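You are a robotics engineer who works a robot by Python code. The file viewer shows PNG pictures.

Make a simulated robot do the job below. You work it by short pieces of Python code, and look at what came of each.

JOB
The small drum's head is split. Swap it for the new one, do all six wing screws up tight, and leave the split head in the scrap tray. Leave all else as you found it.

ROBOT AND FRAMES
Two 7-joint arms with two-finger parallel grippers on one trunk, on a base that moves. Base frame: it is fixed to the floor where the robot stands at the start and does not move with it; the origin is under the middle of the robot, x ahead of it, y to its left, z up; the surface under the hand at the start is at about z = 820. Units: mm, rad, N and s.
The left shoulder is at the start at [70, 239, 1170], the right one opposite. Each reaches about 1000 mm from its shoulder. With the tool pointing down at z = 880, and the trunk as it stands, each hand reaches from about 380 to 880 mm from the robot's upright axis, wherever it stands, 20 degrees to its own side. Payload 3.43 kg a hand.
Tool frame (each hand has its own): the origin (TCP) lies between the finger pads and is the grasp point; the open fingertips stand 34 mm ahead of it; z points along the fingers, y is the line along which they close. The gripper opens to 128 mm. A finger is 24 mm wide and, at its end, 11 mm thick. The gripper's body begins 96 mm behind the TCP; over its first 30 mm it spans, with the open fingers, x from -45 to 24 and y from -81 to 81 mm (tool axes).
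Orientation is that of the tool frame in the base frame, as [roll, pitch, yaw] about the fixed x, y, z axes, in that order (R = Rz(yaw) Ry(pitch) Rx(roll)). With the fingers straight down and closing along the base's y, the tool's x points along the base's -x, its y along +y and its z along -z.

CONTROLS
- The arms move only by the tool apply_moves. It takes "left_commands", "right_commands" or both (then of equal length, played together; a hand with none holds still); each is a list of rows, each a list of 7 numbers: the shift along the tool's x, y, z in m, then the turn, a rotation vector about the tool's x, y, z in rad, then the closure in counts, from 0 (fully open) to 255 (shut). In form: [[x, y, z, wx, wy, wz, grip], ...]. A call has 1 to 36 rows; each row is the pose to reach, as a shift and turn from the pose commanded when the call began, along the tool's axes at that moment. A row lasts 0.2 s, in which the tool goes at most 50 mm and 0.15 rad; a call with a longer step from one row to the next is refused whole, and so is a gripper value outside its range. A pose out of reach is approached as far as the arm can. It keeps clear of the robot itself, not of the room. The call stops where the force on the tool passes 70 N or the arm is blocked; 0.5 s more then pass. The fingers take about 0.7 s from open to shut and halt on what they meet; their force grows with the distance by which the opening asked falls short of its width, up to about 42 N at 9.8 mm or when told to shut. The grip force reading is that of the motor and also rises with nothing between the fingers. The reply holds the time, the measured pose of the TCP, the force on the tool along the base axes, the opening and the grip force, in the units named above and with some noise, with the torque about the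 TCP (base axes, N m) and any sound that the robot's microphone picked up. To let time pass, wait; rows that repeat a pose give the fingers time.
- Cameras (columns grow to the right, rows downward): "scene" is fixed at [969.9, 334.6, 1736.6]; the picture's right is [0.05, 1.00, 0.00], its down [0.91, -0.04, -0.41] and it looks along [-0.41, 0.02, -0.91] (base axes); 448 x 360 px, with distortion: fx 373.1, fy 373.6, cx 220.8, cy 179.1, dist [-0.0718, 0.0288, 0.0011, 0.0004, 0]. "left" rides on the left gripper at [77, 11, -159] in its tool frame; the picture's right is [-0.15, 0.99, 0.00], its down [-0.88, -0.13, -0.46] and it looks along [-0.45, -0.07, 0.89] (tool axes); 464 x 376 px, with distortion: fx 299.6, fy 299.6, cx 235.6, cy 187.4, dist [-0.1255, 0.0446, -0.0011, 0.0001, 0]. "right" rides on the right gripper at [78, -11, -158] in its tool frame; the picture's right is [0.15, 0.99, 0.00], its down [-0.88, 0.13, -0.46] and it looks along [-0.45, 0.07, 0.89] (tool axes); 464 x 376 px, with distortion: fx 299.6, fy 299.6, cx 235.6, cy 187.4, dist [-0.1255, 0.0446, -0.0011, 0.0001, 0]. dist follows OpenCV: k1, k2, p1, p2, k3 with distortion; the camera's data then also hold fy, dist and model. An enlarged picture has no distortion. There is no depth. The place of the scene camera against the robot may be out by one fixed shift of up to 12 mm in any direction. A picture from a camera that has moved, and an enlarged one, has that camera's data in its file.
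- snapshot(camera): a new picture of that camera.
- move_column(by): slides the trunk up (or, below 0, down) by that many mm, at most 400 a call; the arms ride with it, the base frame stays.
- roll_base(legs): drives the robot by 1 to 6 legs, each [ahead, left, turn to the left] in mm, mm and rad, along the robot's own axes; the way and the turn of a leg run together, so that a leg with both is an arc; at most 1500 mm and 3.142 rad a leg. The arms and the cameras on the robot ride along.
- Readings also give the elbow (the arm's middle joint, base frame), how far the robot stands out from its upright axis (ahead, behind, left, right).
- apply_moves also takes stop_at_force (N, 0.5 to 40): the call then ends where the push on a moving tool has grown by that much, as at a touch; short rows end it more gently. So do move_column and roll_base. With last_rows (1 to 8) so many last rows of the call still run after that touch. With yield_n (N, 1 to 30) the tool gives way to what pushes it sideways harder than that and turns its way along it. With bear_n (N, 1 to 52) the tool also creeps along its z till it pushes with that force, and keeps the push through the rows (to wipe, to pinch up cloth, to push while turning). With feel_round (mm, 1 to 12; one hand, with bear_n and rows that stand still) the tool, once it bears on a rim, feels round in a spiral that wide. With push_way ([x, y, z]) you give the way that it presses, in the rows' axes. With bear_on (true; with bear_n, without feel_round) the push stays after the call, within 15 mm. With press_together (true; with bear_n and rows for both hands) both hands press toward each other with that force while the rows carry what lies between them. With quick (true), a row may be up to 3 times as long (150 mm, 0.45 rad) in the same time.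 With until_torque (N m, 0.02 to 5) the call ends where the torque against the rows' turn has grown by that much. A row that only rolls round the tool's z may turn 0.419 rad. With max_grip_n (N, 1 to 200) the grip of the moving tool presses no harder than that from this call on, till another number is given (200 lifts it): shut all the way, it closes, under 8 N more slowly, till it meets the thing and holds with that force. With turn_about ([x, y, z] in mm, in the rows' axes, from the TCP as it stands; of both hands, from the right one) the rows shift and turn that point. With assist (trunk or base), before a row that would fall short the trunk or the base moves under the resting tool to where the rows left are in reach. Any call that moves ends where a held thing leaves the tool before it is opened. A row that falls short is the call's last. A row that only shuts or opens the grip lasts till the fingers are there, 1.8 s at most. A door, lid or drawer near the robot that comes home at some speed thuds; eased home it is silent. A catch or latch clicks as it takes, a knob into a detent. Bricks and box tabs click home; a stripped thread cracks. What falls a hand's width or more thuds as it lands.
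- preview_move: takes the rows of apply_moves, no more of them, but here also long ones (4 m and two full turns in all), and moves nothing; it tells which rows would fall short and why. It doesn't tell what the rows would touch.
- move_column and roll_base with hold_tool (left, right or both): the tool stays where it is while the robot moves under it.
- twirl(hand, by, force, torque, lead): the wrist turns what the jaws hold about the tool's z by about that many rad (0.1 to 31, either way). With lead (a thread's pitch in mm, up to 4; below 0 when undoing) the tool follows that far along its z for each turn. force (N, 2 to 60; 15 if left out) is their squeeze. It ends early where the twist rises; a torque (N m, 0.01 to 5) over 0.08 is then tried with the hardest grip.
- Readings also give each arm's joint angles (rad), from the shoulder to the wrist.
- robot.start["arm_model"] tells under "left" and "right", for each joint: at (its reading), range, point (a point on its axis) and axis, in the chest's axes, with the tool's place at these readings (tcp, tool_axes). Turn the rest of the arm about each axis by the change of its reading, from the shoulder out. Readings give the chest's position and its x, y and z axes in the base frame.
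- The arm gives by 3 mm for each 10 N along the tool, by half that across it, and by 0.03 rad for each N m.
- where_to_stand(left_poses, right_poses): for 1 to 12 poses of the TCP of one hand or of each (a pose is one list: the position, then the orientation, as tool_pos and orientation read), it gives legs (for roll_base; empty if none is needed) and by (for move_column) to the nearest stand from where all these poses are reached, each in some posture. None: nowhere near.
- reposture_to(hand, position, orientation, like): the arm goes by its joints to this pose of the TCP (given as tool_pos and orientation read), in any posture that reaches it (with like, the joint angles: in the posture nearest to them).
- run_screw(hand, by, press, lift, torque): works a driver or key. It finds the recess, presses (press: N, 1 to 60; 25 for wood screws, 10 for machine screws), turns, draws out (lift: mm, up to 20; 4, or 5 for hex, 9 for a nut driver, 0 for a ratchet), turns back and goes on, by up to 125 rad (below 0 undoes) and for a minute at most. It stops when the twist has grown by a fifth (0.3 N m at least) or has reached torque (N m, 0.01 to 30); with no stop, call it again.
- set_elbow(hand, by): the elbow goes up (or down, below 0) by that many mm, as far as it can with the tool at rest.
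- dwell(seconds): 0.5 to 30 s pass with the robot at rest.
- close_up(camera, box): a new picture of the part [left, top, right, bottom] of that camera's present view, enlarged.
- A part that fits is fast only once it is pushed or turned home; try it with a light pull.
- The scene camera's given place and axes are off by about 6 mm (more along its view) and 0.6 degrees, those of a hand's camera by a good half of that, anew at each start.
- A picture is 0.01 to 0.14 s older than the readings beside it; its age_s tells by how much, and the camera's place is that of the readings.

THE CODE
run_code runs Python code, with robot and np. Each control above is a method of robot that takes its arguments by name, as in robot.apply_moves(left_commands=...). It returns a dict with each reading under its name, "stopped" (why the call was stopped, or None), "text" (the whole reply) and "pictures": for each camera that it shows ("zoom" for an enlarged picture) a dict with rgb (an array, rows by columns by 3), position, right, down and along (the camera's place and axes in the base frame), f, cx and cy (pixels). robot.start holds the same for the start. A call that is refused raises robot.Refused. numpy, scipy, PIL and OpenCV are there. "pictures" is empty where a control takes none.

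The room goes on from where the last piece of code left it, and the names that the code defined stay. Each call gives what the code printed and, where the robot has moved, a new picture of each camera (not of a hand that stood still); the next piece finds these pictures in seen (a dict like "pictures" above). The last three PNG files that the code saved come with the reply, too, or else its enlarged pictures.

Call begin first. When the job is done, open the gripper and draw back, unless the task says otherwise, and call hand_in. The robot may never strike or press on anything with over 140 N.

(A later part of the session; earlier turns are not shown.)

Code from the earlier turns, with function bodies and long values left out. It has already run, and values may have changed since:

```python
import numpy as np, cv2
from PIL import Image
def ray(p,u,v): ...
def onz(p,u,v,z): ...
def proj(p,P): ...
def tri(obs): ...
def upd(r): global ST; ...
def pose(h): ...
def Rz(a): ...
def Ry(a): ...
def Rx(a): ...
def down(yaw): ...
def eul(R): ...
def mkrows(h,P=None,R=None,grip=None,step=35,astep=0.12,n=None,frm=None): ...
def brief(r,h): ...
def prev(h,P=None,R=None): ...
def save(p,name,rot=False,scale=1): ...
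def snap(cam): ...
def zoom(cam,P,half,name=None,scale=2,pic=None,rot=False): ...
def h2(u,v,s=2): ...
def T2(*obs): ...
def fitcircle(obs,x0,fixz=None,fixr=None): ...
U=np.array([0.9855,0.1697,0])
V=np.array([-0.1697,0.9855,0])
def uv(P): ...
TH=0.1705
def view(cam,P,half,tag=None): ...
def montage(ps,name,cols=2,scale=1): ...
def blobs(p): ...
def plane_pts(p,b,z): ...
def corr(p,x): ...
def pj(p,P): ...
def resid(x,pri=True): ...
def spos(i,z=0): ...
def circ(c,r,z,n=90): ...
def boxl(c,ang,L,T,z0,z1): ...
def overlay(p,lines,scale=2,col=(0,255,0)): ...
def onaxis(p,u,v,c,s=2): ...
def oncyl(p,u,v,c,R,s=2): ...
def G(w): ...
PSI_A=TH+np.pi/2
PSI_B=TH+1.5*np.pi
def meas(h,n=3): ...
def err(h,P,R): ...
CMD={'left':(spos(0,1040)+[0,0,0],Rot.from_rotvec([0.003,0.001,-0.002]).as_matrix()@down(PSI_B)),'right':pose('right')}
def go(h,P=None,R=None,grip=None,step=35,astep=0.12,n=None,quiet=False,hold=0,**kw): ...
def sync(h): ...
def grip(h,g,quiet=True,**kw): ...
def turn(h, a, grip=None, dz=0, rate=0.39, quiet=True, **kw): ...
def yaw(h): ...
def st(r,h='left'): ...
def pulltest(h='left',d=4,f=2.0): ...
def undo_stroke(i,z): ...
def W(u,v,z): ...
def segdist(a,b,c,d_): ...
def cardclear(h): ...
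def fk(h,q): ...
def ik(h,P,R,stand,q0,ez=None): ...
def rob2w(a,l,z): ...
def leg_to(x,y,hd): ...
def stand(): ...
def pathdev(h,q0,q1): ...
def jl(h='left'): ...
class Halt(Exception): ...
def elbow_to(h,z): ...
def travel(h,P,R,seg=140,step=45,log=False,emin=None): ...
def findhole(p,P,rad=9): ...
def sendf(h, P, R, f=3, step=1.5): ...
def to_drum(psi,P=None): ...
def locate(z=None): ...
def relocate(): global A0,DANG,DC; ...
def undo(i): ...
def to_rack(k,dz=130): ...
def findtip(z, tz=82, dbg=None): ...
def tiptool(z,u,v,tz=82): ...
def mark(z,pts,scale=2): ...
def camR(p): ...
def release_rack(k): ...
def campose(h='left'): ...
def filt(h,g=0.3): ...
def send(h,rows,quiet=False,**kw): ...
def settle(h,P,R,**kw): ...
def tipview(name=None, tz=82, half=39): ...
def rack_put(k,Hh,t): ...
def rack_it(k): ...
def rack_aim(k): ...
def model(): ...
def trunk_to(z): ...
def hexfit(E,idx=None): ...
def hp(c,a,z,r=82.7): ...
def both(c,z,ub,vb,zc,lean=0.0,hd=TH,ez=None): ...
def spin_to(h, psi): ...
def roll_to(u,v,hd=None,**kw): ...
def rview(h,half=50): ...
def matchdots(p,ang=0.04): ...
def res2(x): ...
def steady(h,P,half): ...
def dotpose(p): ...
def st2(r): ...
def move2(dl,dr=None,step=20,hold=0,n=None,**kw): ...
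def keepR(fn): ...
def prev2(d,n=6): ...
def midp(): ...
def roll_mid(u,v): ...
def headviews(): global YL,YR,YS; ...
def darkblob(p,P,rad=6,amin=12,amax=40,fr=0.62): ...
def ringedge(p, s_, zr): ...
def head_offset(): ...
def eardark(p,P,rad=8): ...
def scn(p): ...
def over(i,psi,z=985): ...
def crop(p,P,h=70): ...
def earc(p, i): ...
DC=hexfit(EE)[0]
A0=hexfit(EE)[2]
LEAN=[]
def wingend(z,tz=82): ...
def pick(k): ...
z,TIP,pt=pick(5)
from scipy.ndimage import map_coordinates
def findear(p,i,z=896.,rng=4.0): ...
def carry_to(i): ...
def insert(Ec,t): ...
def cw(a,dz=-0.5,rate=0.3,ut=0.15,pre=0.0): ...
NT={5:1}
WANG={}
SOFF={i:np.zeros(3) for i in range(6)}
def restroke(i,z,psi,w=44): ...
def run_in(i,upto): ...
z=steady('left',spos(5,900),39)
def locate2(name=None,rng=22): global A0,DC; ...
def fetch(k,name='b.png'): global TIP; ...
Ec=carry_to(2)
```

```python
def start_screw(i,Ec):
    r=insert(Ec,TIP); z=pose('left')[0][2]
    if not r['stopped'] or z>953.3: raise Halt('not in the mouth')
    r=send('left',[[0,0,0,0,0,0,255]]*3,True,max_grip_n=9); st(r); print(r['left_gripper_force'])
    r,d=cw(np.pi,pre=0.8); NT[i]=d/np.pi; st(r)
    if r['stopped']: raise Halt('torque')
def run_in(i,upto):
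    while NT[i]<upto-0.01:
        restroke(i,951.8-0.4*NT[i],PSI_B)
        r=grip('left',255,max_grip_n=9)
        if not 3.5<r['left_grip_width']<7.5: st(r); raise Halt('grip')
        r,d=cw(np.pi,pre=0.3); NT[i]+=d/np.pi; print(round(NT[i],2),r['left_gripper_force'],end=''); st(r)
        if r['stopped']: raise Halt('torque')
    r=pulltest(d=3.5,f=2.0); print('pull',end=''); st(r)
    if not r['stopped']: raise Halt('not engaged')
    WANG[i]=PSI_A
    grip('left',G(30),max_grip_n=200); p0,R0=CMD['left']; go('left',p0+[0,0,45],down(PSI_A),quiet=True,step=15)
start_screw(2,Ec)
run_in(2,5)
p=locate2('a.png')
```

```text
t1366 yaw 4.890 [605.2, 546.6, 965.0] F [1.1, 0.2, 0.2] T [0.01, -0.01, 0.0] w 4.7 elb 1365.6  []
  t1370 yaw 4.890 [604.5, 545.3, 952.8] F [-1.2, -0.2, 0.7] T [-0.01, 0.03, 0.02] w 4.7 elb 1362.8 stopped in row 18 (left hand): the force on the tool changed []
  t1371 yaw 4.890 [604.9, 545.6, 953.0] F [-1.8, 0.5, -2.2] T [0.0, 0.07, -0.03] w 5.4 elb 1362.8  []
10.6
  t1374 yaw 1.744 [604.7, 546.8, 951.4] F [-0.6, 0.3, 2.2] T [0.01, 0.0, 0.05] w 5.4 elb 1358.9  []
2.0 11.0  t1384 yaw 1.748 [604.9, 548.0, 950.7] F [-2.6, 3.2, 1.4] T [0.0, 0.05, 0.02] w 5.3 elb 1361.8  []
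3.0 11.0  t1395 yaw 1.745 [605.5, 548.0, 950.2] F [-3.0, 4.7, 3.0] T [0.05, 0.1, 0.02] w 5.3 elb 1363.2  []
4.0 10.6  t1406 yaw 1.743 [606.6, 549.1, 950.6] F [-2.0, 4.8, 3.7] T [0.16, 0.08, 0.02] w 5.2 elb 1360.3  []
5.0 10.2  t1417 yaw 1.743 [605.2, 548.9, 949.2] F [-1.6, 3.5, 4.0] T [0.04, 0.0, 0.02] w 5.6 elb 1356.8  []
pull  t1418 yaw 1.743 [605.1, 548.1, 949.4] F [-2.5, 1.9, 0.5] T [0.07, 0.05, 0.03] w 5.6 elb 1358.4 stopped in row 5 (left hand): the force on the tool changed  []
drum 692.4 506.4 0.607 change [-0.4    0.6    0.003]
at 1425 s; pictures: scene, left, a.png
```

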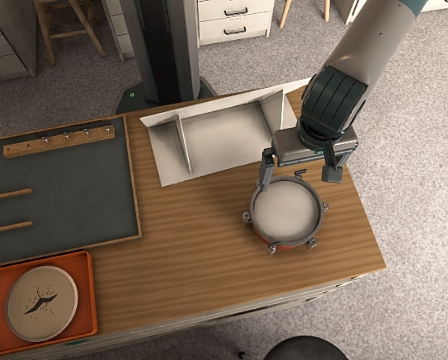

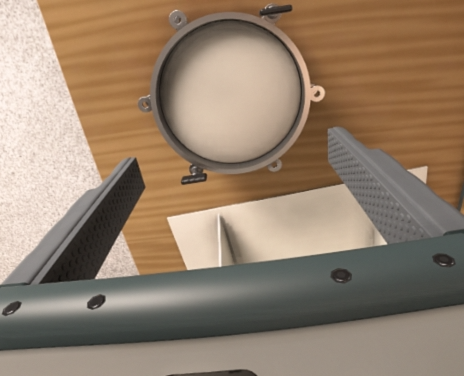

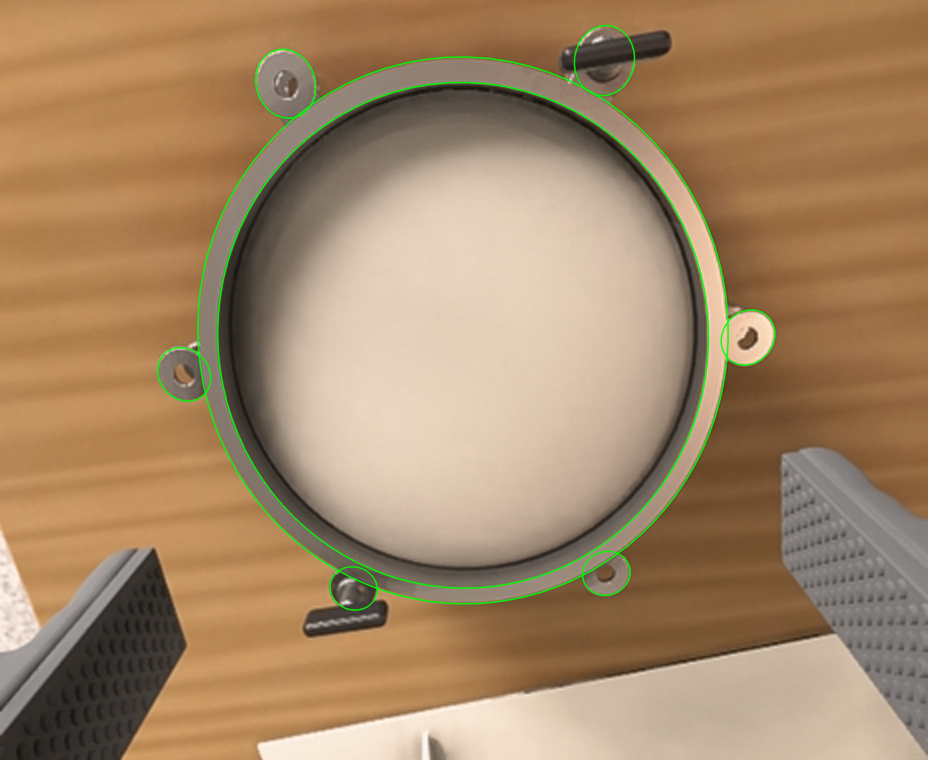

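```python
LEAN[3]=-0.08
fetch(3)
Ec=carry_to(0)
```

```text
t1445 yaw 1.738 [450.4, -118.9, 913.7] F [0.8, -0.8, -0.6] T [-0.11, 0.01, -0.01] w 4.6 elb 1297.5  []
[450.4, -118.9, 913.7] elb [498.9, 169.4, 1297.5] [1.419, -0.119, -2.016, 1.401, -1.625, 1.196, 0.415] chest 1375.3 [216, 206, 337]
  t1447 yaw 1.741 [451.0, -120.6, 942.9] F [0.0, 0.4, 0.0] T [0.0, -0.01, 0.01] w 4.6 elb 1315.7  []
tip [-0.064  0.478 82.   ] (np.float64(210.18049792531122), np.float64(173.5))
[770.7, 561.3, 1019.5] elb [453.4, 616.4, 1364.7] [1.583, 1.0, -1.984, 1.059, -1.356, 1.218, 2.019] chest 1376.3 [278, 264, 307]
ear off [-0.4 -0.5  0. ] 12.843803
at 1465 s; pictures: scene, left, b.png, a.png
```

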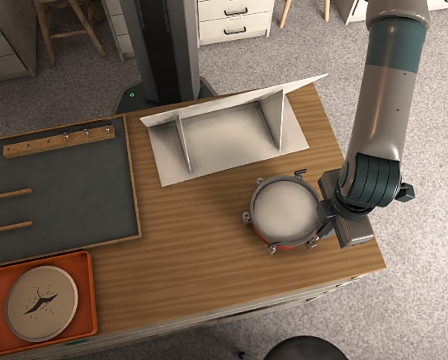

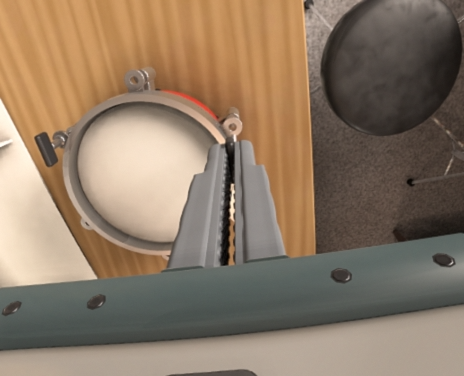

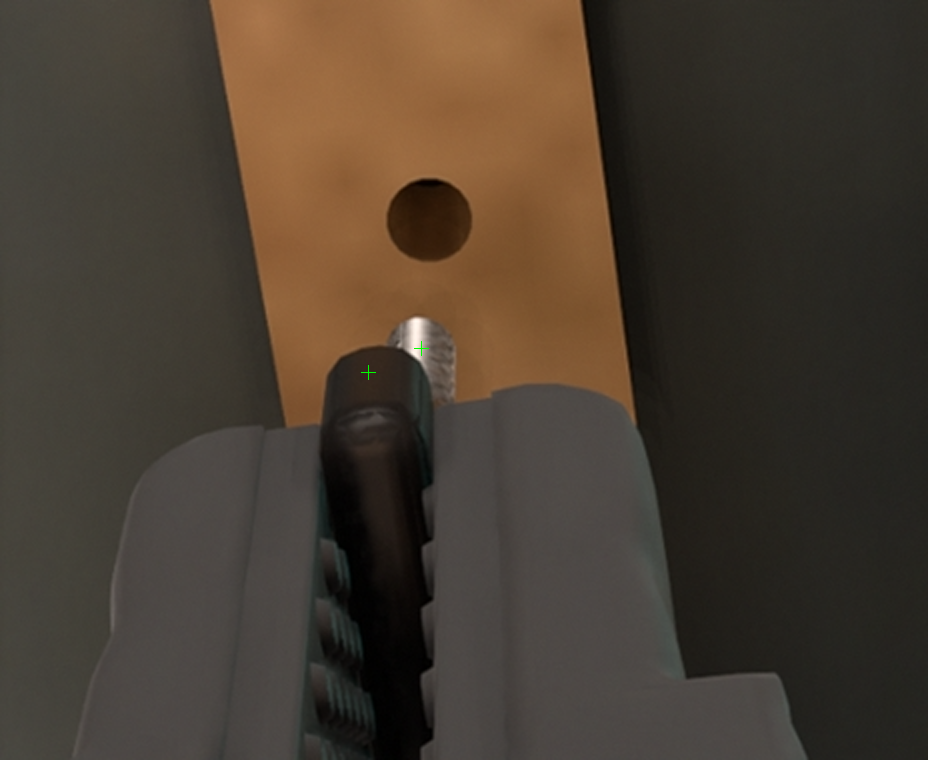

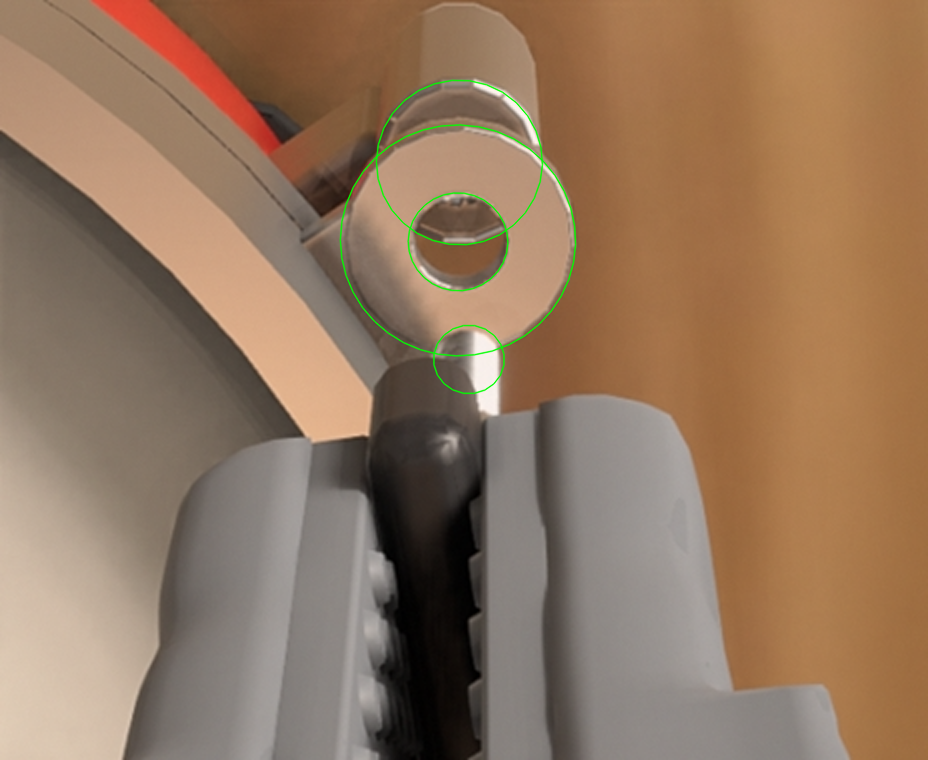

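```python
start_screw(0,Ec)
run_in(0,5)
p=locate2('c.png')
fetch(2)
Ec=carry_to(3)
```

```text
t1470 yaw 4.883 [770.3, 559.1, 963.7] F [0.1, 0.7, 0.6] T [0.0, 0.0, 0.02] w 4.6 elb 1341.8  []
  t1474 yaw 4.883 [771.1, 560.6, 951.7] F [-0.6, -0.4, 0.5] T [0.36, 0.07, 0.0] w 4.6 elb 1331.7 stopped in row 19 (left hand): the force on the tool changed []
  t1475 yaw 4.885 [771.0, 561.0, 951.7] F [2.7, -0.1, -0.7] T [0.09, -0.02, 0.02] w 4.8 elb 1333.4  []
11.5
  t1478 yaw 1.741 [770.5, 562.4, 951.1] F [1.7, 2.1, 2.8] T [0.07, -0.03, 0.02] w 4.8 elb 1315.1  []
2.0 10.6  t1489 yaw 1.745 [773.0, 561.3, 950.7] F [2.8, 3.0, 1.6] T [0.19, -0.04, 0.03] w 5.4 elb 1312.0  []
3.0 10.4  t1500 yaw 1.739 [772.9, 561.6, 950.5] F [2.8, 0.1, -0.9] T [0.03, -0.06, 0.05] w 5.5 elb 1314.0  []
4.0 10.7  t1510 yaw 1.747 [771.3, 562.2, 950.0] F [-1.1, -0.8, 0.3] T [0.01, 0.01, 0.04] w 5.2 elb 1314.9  []
5.0 11.1  t1520 yaw 1.743 [771.1, 561.6, 951.3] F [0.5, 0.3, 3.0] T [-0.03, -0.02, 0.02] w 5.3 elb 1310.3  []
pull  t1522 yaw 1.744 [771.1, 561.6, 951.3] F [0.7, -0.5, 0.4] T [-0.07, -0.03, -0.01] w 5.3 elb 1310.3 stopped in row 5 (left hand): the force on the tool changed  []
drum 694.0 506.0 0.604 change [ 1.6   -0.4   -0.003]
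  t1548 yaw 1.745 [439.8, -57.8, 912.9] F [0.8, 0.1, 0.4] T [0.02, 0.0, 0.01] w 4.8 elb 1307.4  []
[439.8, -57.8, 912.9] elb [520.3, 234.4, 1307.4] [1.44, 0.037, -2.056, 1.662, -1.761, 1.107, 0.562] chest 1380.0 [221, 182, 272]
  t1551 yaw 1.745 [441.3, -58.5, 943.2] F [-0.9, -0.3, 0.1] T [0.0, -0.02, 0.04] w 4.8 elb 1327.0  []
tip [ 1.143  0.291 82.   ] (np.float64(201.414979757085), np.float64(156.5))
[614.9, 452.2, 1019.8] elb [397.2, 675.6, 1390.9] [1.782, 1.178, -2.171, 1.847, -1.604, 1.154, 2.653] chest 1370.6 [315, 213, 131]
ear off [-1.2  1.8  0. ] 13.686879
at 1565 s; pictures: scene, left, c.png, b.png, a.png
```

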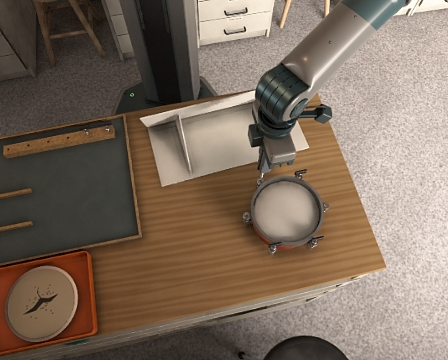

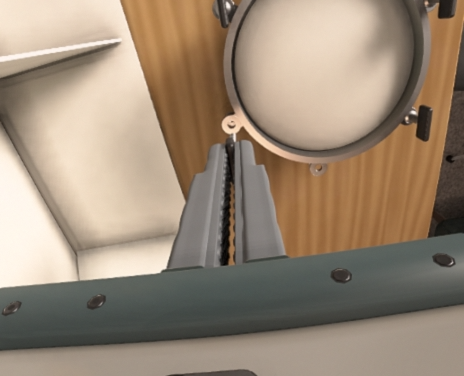

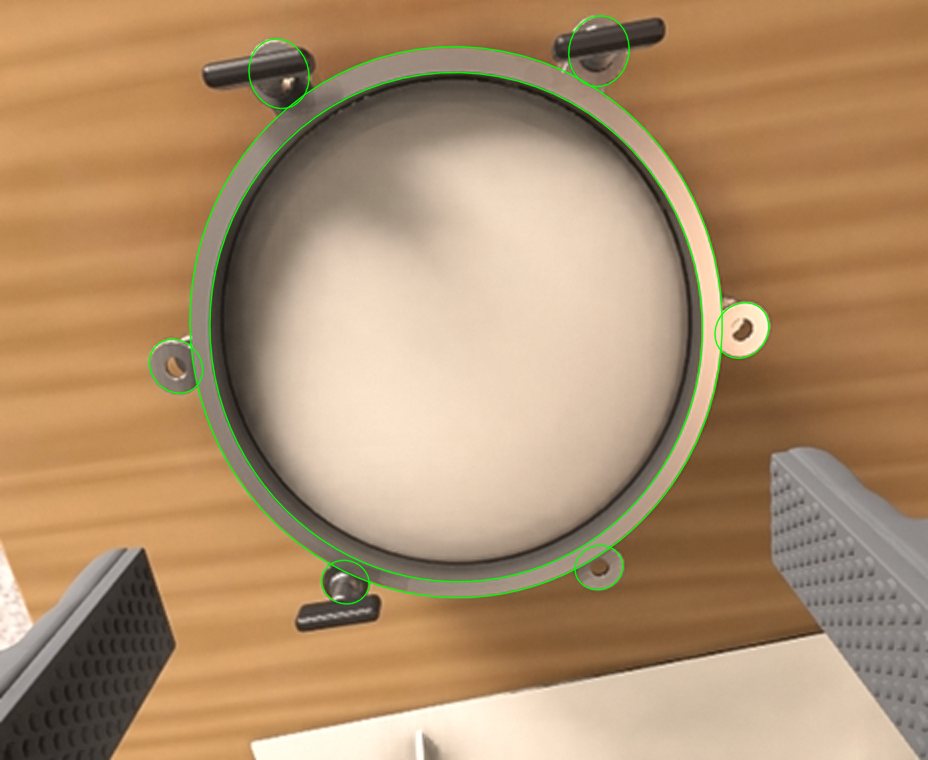

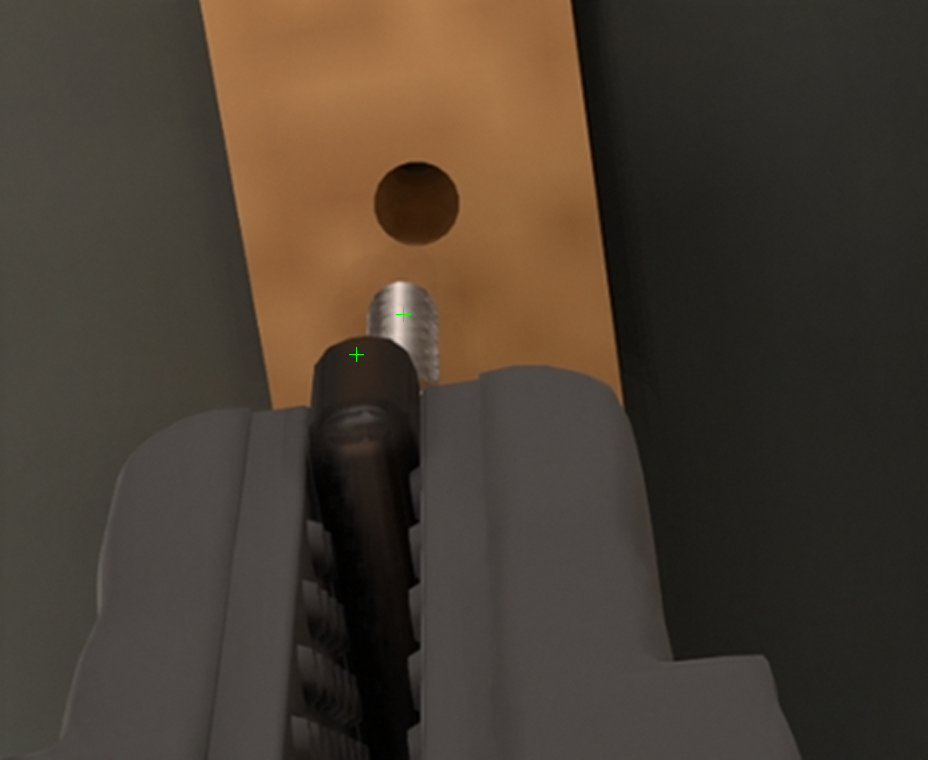

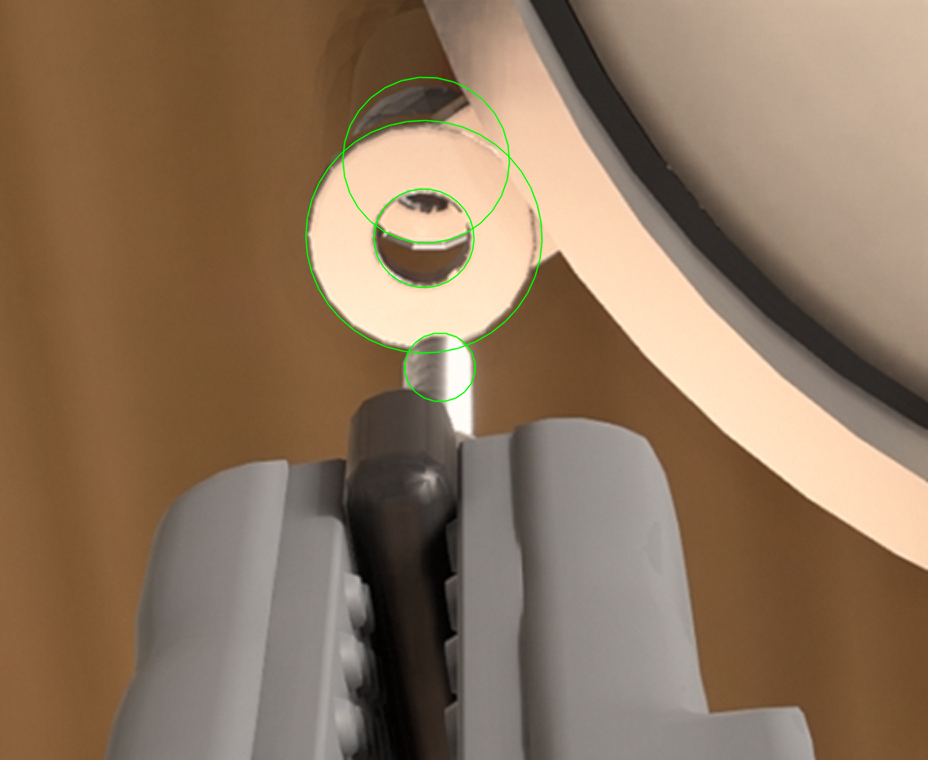

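```python
SOFF[3]=np.array([-0.8,0.3,0])
start_screw(3,Ec-0.35*V)
run_in(3,5); SOFF[3]*=0
p=locate2('c.png')
fetch(1)
Ec=carry_to(1)
```

```text
t1570 yaw 4.887 [613.0, 451.4, 964.0] F [0.5, -0.7, 0.6] T [0.05, 0.0, 0.0] w 4.8 elb 1370.8  []
  t1574 yaw 4.885 [612.4, 451.7, 951.4] F [-0.4, -1.1, -0.6] T [-0.23, -0.01, 0.01] w 4.8 elb 1362.7 stopped in row 18 (left hand): the force on the tool changed []
  t1575 yaw 4.887 [612.5, 451.5, 951.4] F [-2.0, 1.5, -0.4] T [-0.07, 0.05, -0.01] w 5.2 elb 1366.4  []
10.9
  t1578 yaw 1.737 [614.1, 452.7, 951.9] F [-1.8, -3.1, -1.1] T [-0.04, 0.03, 0.06] w 5.2 elb 1359.0  []
2.0 10.5  t1588 yaw 1.742 [613.3, 451.0, 951.4] F [-0.4, -2.1, 1.1] T [-0.14, 0.03, 0.02] w 5.5 elb 1355.8  []
3.0 10.9  t1599 yaw 1.740 [614.0, 449.6, 952.1] F [0.6, -3.2, 1.8] T [-0.08, 0.0, 0.03] w 5.1 elb 1356.6  []
4.0 10.3  t1609 yaw 1.739 [611.1, 450.4, 950.4] F [-2.8, -3.7, 2.1] T [-0.04, 0.05, 0.03] w 5.3 elb 1357.4  []
5.0 10.3  t1620 yaw 1.744 [612.8, 450.8, 949.7] F [-2.7, 0.4, -0.3] T [0.01, 0.04, 0.0] w 5.4 elb 1353.7  []
pull  t1622 yaw 1.742 [615.9, 452.1, 951.9] F [-0.6, 0.2, -2.2] T [-0.06, 0.08, -0.04] w 5.4 elb 1355.8  []
Traceback (most recent call last):
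  File "code99", line 4, in <module>
    run_in(3,5); SOFF[3]*=0
    ~~~~~~^^^^^
  File "code96", line 16, in run_in
    if not r['stopped']: raise Halt('not engaged')
                         ^^^^^^^^^^^^^^^^^^^^^^^^^
Halt: not engaged
at 1623 s; pictures: scene, left
```

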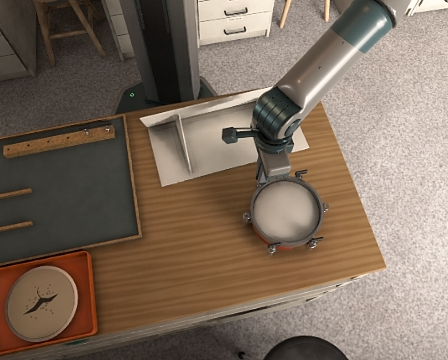

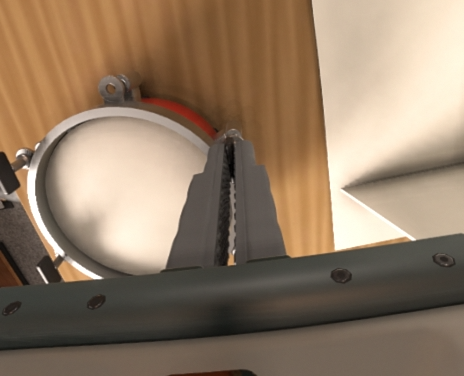

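```python
print(meas('left',2)[2:4])
p0,R0=CMD['left']; go('left',p0+[0,0,-3.5],R0,step=0.7,quiet=True); print(meas('left',1)[2:4])
WANG[3]=PSI_A; SOFF[3]*=0
grip('left',G(30),max_grip_n=200); p0,R0=CMD['left']; go('left',p0+[0,0,45],down(PSI_A),quiet=True,step=15)
p=locate2('c.png')
YS=zoom('scene',[678,500,890],55,'a.png')
```

```text
(array([ 1.85,  1.05, -4.3 ]), array([-0.035,  0.02 , -0.025]))
(array([-0.9, -1.2, -2.4]), array([-0.06,  0.02,  0.04]))
drum 693.6 505.2 0.592 change [-0.4   -0.8   -0.012]
at 1633 s; pictures: scene, left, c.png, a.png
```

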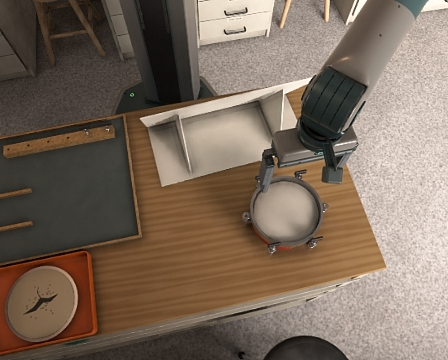

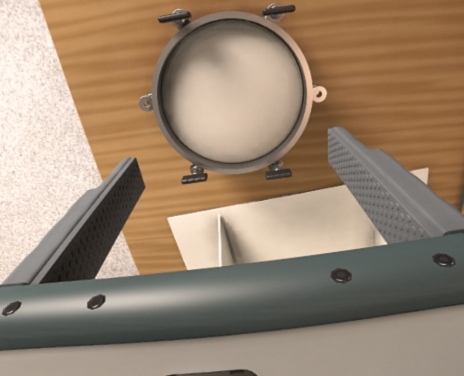

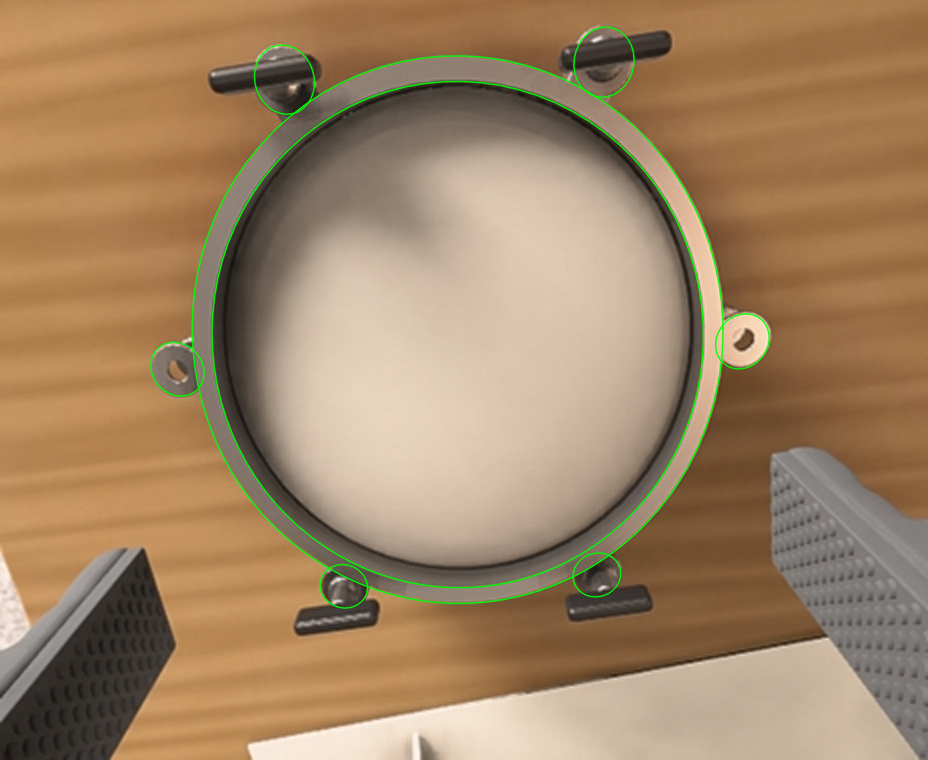

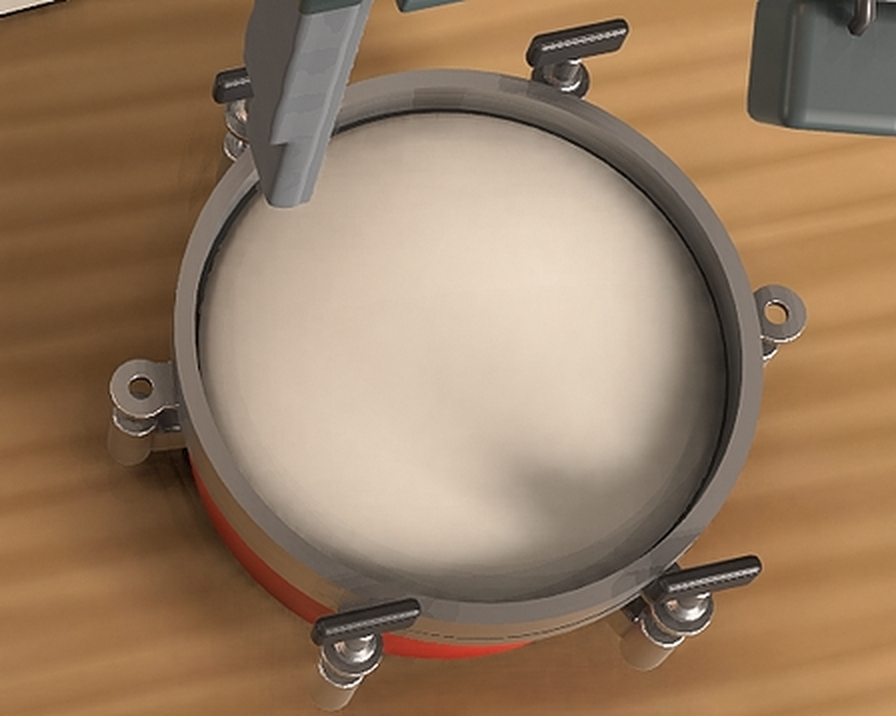

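```python
def run_in(i,upto):
    while NT[i]<upto-0.01:
        restroke(i,951.8-0.4*NT[i],PSI_B)
        r=grip('left',255,max_grip_n=9)
        if not 3.5<r['left_grip_width']<7.5: st(r); raise Halt('grip')
        r,d=cw(np.pi,pre=0.3); NT[i]+=d/np.pi; print(round(NT[i],2),r['left_gripper_force'],end=''); st(r)
        if r['stopped']: raise Halt('torque')
    r=pulltest(d=2.5,f=2.0); print('pull',end=''); st(r)
    if not r['stopped']:
        fz=meas('left',1)[2][2]; print('fz',fz)
        p0,R0=CMD['left']; go('left',p0+[0,0,-2.0],R0,step=0.7,quiet=True)
        if fz>-1.2: raise Halt('not engaged?')
    WANG[i]=PSI_A
    grip('left',G(30),max_grip_n=200); p0,R0=CMD['left']; go('left',p0+[0,0,45],down(PSI_A),quiet=True,step=15)
fetch(1)
Ec=carry_to(1)
```

```text
t1650 yaw 1.741 [432.1, -4.0, 914.0] F [1.2, 0.4, 0.7] T [-0.02, 0.01, -0.03] w 4.7 elb 1309.0  []
[432.1, -4.0, 914.0] elb [536.2, 280.0, 1309.0] [1.449, 0.155, -2.059, 1.838, -1.847, 1.122, 0.634] chest 1373.3 [223, 163, 225]
  t1652 yaw 1.741 [432.1, -5.3, 942.5] F [0.2, -0.2, -1.0] T [0.05, -0.01, -0.03] w 4.7 elb 1326.5  []
tip [ 0.34   0.734 82.   ] (np.float64(211.53703703703704), np.float64(170.5))
[685.7, 600.1, 1021.0] elb [376.9, 693.6, 1368.2] [1.738, 1.244, -2.086, 1.417, -1.461, 1.225, 2.138] chest 1356.4 [302, 245, 233]
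ear off [-1.8  0.4  0. ] 13.323682
at 1668 s; pictures: scene, left, b.png, a.png
```

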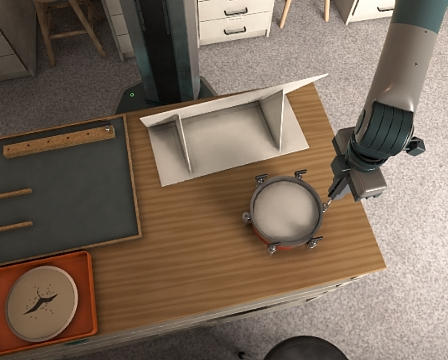

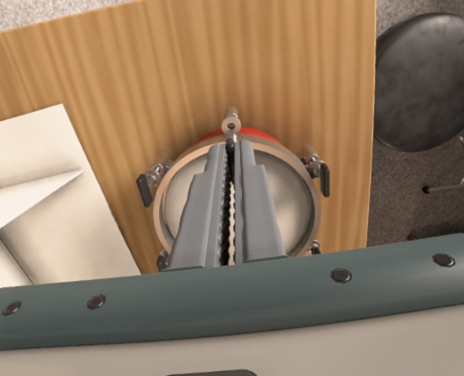

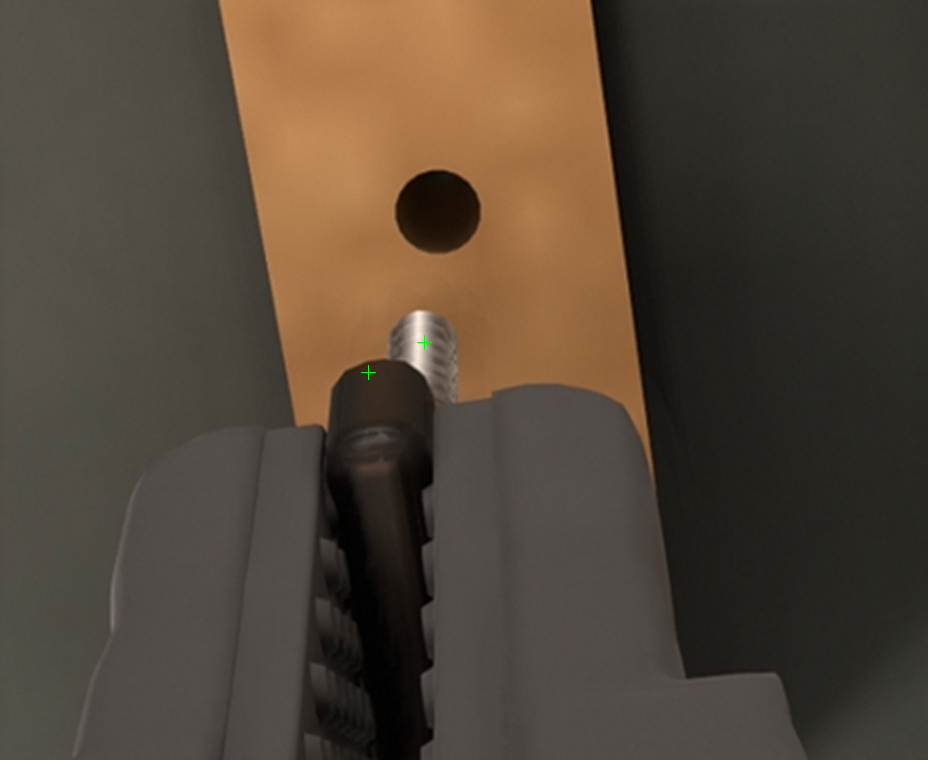

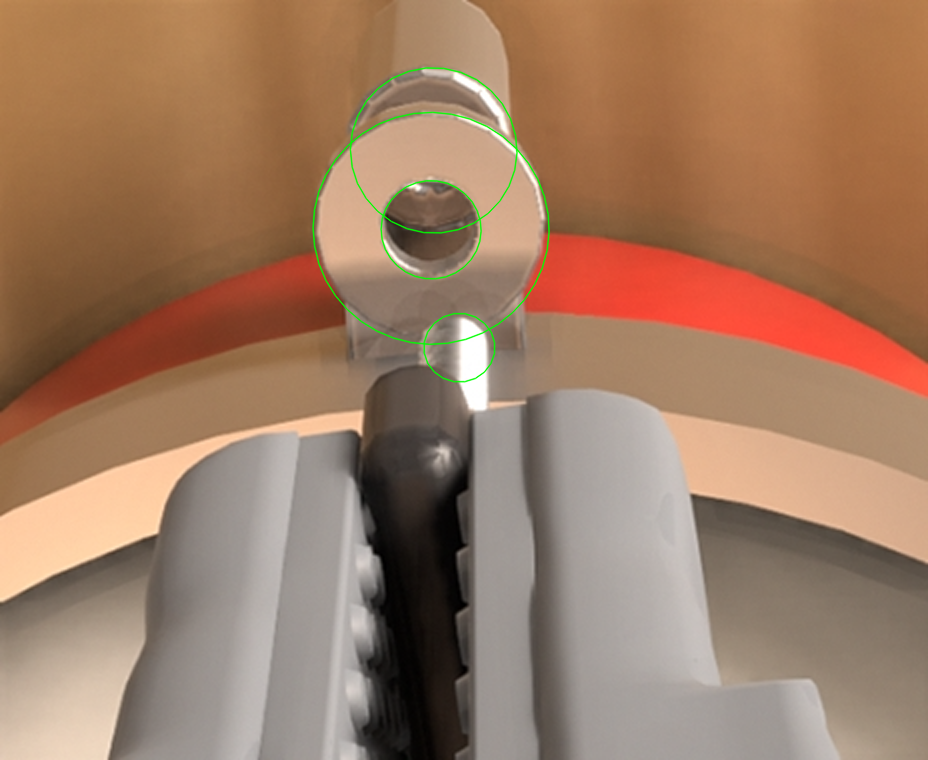

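```python
TIP[1]=0.3; SOFF[1]=np.array([-1.0,0,0])
start_screw(1,Ec)
run_in(1,5); SOFF[1]*=0
p=locate2('c.png')
fetch(0)
Ec=carry_to(4)
```

```text
t1672 yaw 4.883 [687.2, 600.2, 980.7] F [0.3, -0.5, -0.5] T [0.0, 0.02, 0.02] w 4.7 elb 1354.8 stopped in row 4 (left hand): the force on the tool changed  []
Traceback (most recent call last):
  File "code102", line 3, in <module>
    start_screw(1,Ec)
    ~~~~~~~~~~~^^^^^^
  File "code96", line 3, in start_screw
    r=insert(Ec,TIP); z=pose('left')[0][2]
  File "code91", line 6, in insert
    if r['stopped']: raise Halt('stopped at the ear')
                     ^^^^^^^^^^^^^^^^^^^^^^^^^^^^^^^^
Halt: stopped at the ear
at 1672 s; pictures: scene, left
```

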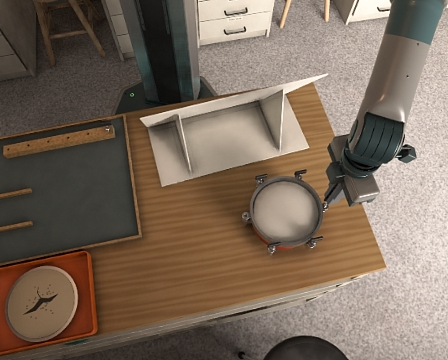

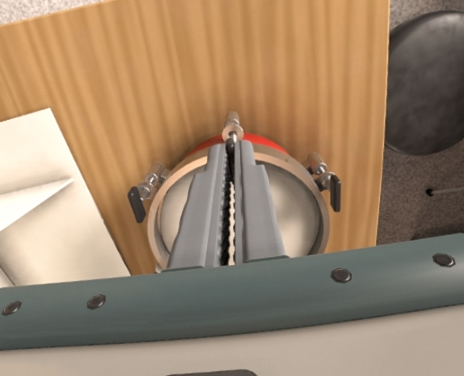

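```python
print(CMD['left'][0],Ec,pose('left')[0])
z0=tipview()
p0,R0=CMD['left']
for _ in range(3): go('left',p0+[0,0,12],down(PSI_B),quiet=True)
z=tipview(); Ec2,sc=findear(z,1); print('ear off',Ec2-spos(1,896),sc,CMD['left'][0])
montage([overlay(q,[circ(Ec2,9.2,896,40),circ(Ec2,3.9,896,30),q['tcp']+(q['R']@(circ(TIP,2.5,82,20)).T).T]) for q in (z0,z)],'a.png')
```

```text
[684.912 600.921 980.7  ] [685.181 601.362 896.   ] [687.2 600.2 980.7]
ear off [-0.5 -0.4  0. ] 12.781384 [685.179 600.674 992.76 ]
at 1674 s; pictures: scene, left, a.png
```

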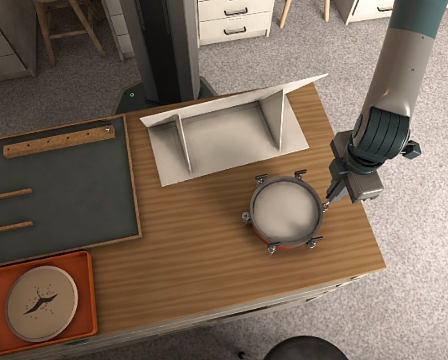

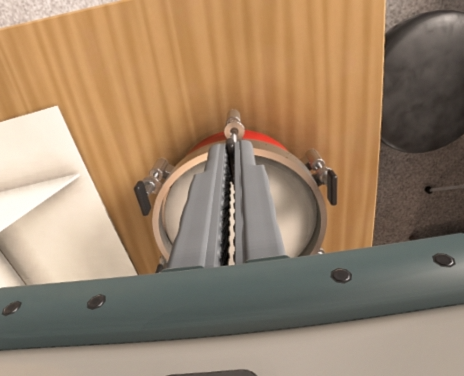

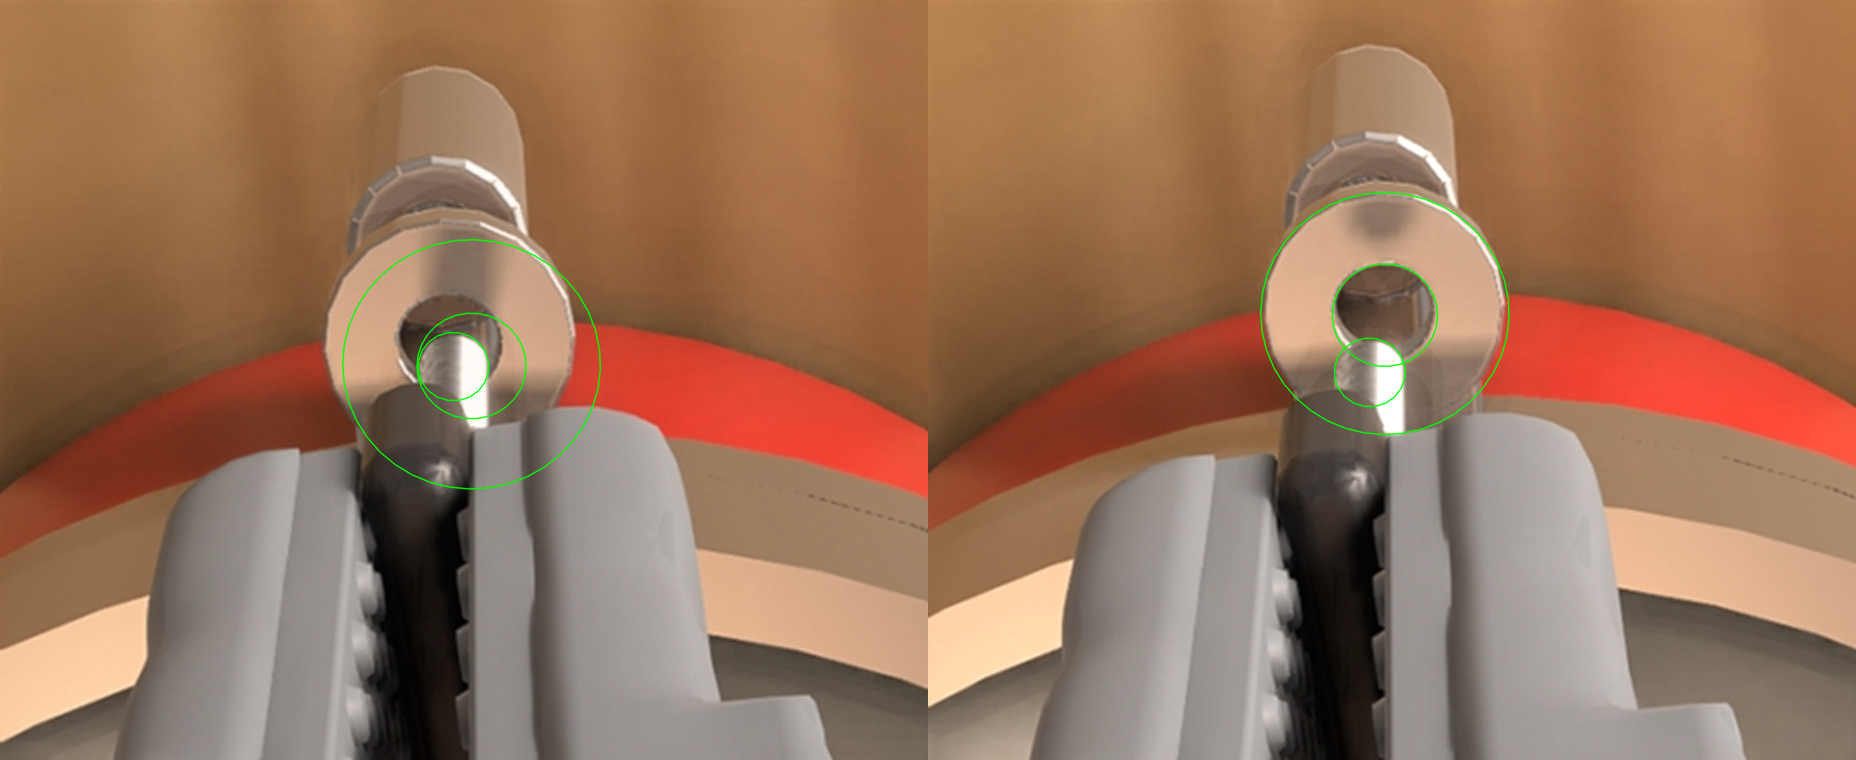

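```python
z=tipview(); Ec,sc=findear(z,1,z=898.3); print(Ec-spos(1,898.3))
Ec=Ec-0.45*U
SOFF[1]=np.array([-0.6,0,0])
def insert(Ec,t):
    Rr=CMD['left'][1]; T=Ec-Rr@t
    sendf('left',T+[0,0,5],Rr,f=3,step=3)
    r=sendf('left',T+[0,0,-16],Rr,f=3,step=1.2); st(r)
    if r['stopped']: raise Halt('stopped at the ear')
    r=sendf('left',T+[0,0,-36],Rr,f=3,step=0.8); st(r)
    return r
start_screw(1,Ec)
run_in(1,5); SOFF[1]*=0
p=locate2('c.png')
def carry_to(i):
    to_drum(PSI_A+0.6,W(770,300,1060))
    cur=np.arctan2(-CMD['left'][1][0,1],CMD['left'][1][1,1])%(2*np.pi)
    turn('left',PSI_B-cur)
    travel('left',spos(i,1020),down(PSI_B),emin=1330); jl()
    for zz in (1005,1000,1000,1000): go('left',spos(i,zz),down(PSI_B),quiet=True)
    z=tipview(); Ec,sc=findear(z,i,z=898.3); print('ear off',Ec-spos(i,898.3),sc)
    Image.fromarray(overlay(z,[circ(Ec,9.0,898.3,40),circ(Ec,3.9,898.3,30),circ(Ec,7,874,30),z['tcp']+(z['R']@(circ(TIP,2.5,82,20)).T).T])).save('a.png')
    return Ec
fetch(0)
Ec=carry_to(4)
```

```text
[-0.4  0.2  0. ]
  t1679 yaw 4.882 [685.2, 601.7, 964.5] F [-0.2, 0.1, -1.2] T [0.01, 0.0, 0.01] w 4.7 elb 1352.9  []
  t1682 yaw 4.882 [687.2, 600.7, 957.7] F [0.5, 0.7, 0.0] T [0.02, 0.03, -0.01] w 4.7 elb 1348.5 stopped in row 13 (left hand): the force on the tool changed []
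Traceback (most recent call last):
  File "code104", line 12, in <module>
    start_screw(1,Ec)
    ~~~~~~~~~~~^^^^^^
  File "code96", line 4, in start_screw
    if not r['stopped'] or z>953.3: raise Halt('not in the mouth')
                                    ^^^^^^^^^^^^^^^^^^^^^^^^^^^^^^
Halt: not in the mouth
at 1682 s; pictures: scene, left, 1616_zoom.png
```

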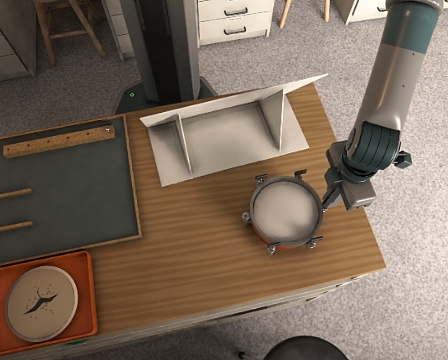

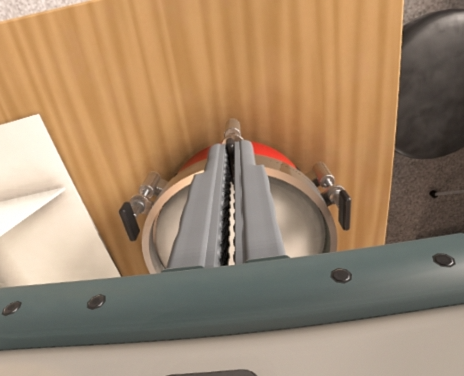

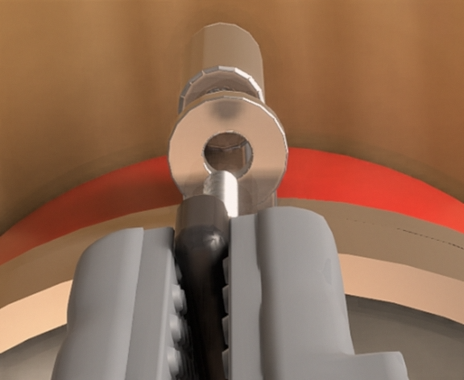

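```python
p0,R0=CMD['left']
sendf('left',p0+[0,0,1.5],R0,f=5,step=0.5)
z=tipview(); tipw=z['tcp']+z['R']@TIP
Image.fromarray(overlay(z,[circ(tipw,7,875,40),circ(tipw,9,898.3,40),circ(tipw,2.5,tipw[2],20)],scale=3)).save('a.png')
YS=zoom('scene',spos(1,885)-[13.8,2.6,-3],38,'b.png'); print(CMD['left'][0],pose('left')[0])
```

```text
[685.909 600.876 959.2  ] [686.8 601.  958.4]
at 1683 s; pictures: scene, a.png, b.png
```

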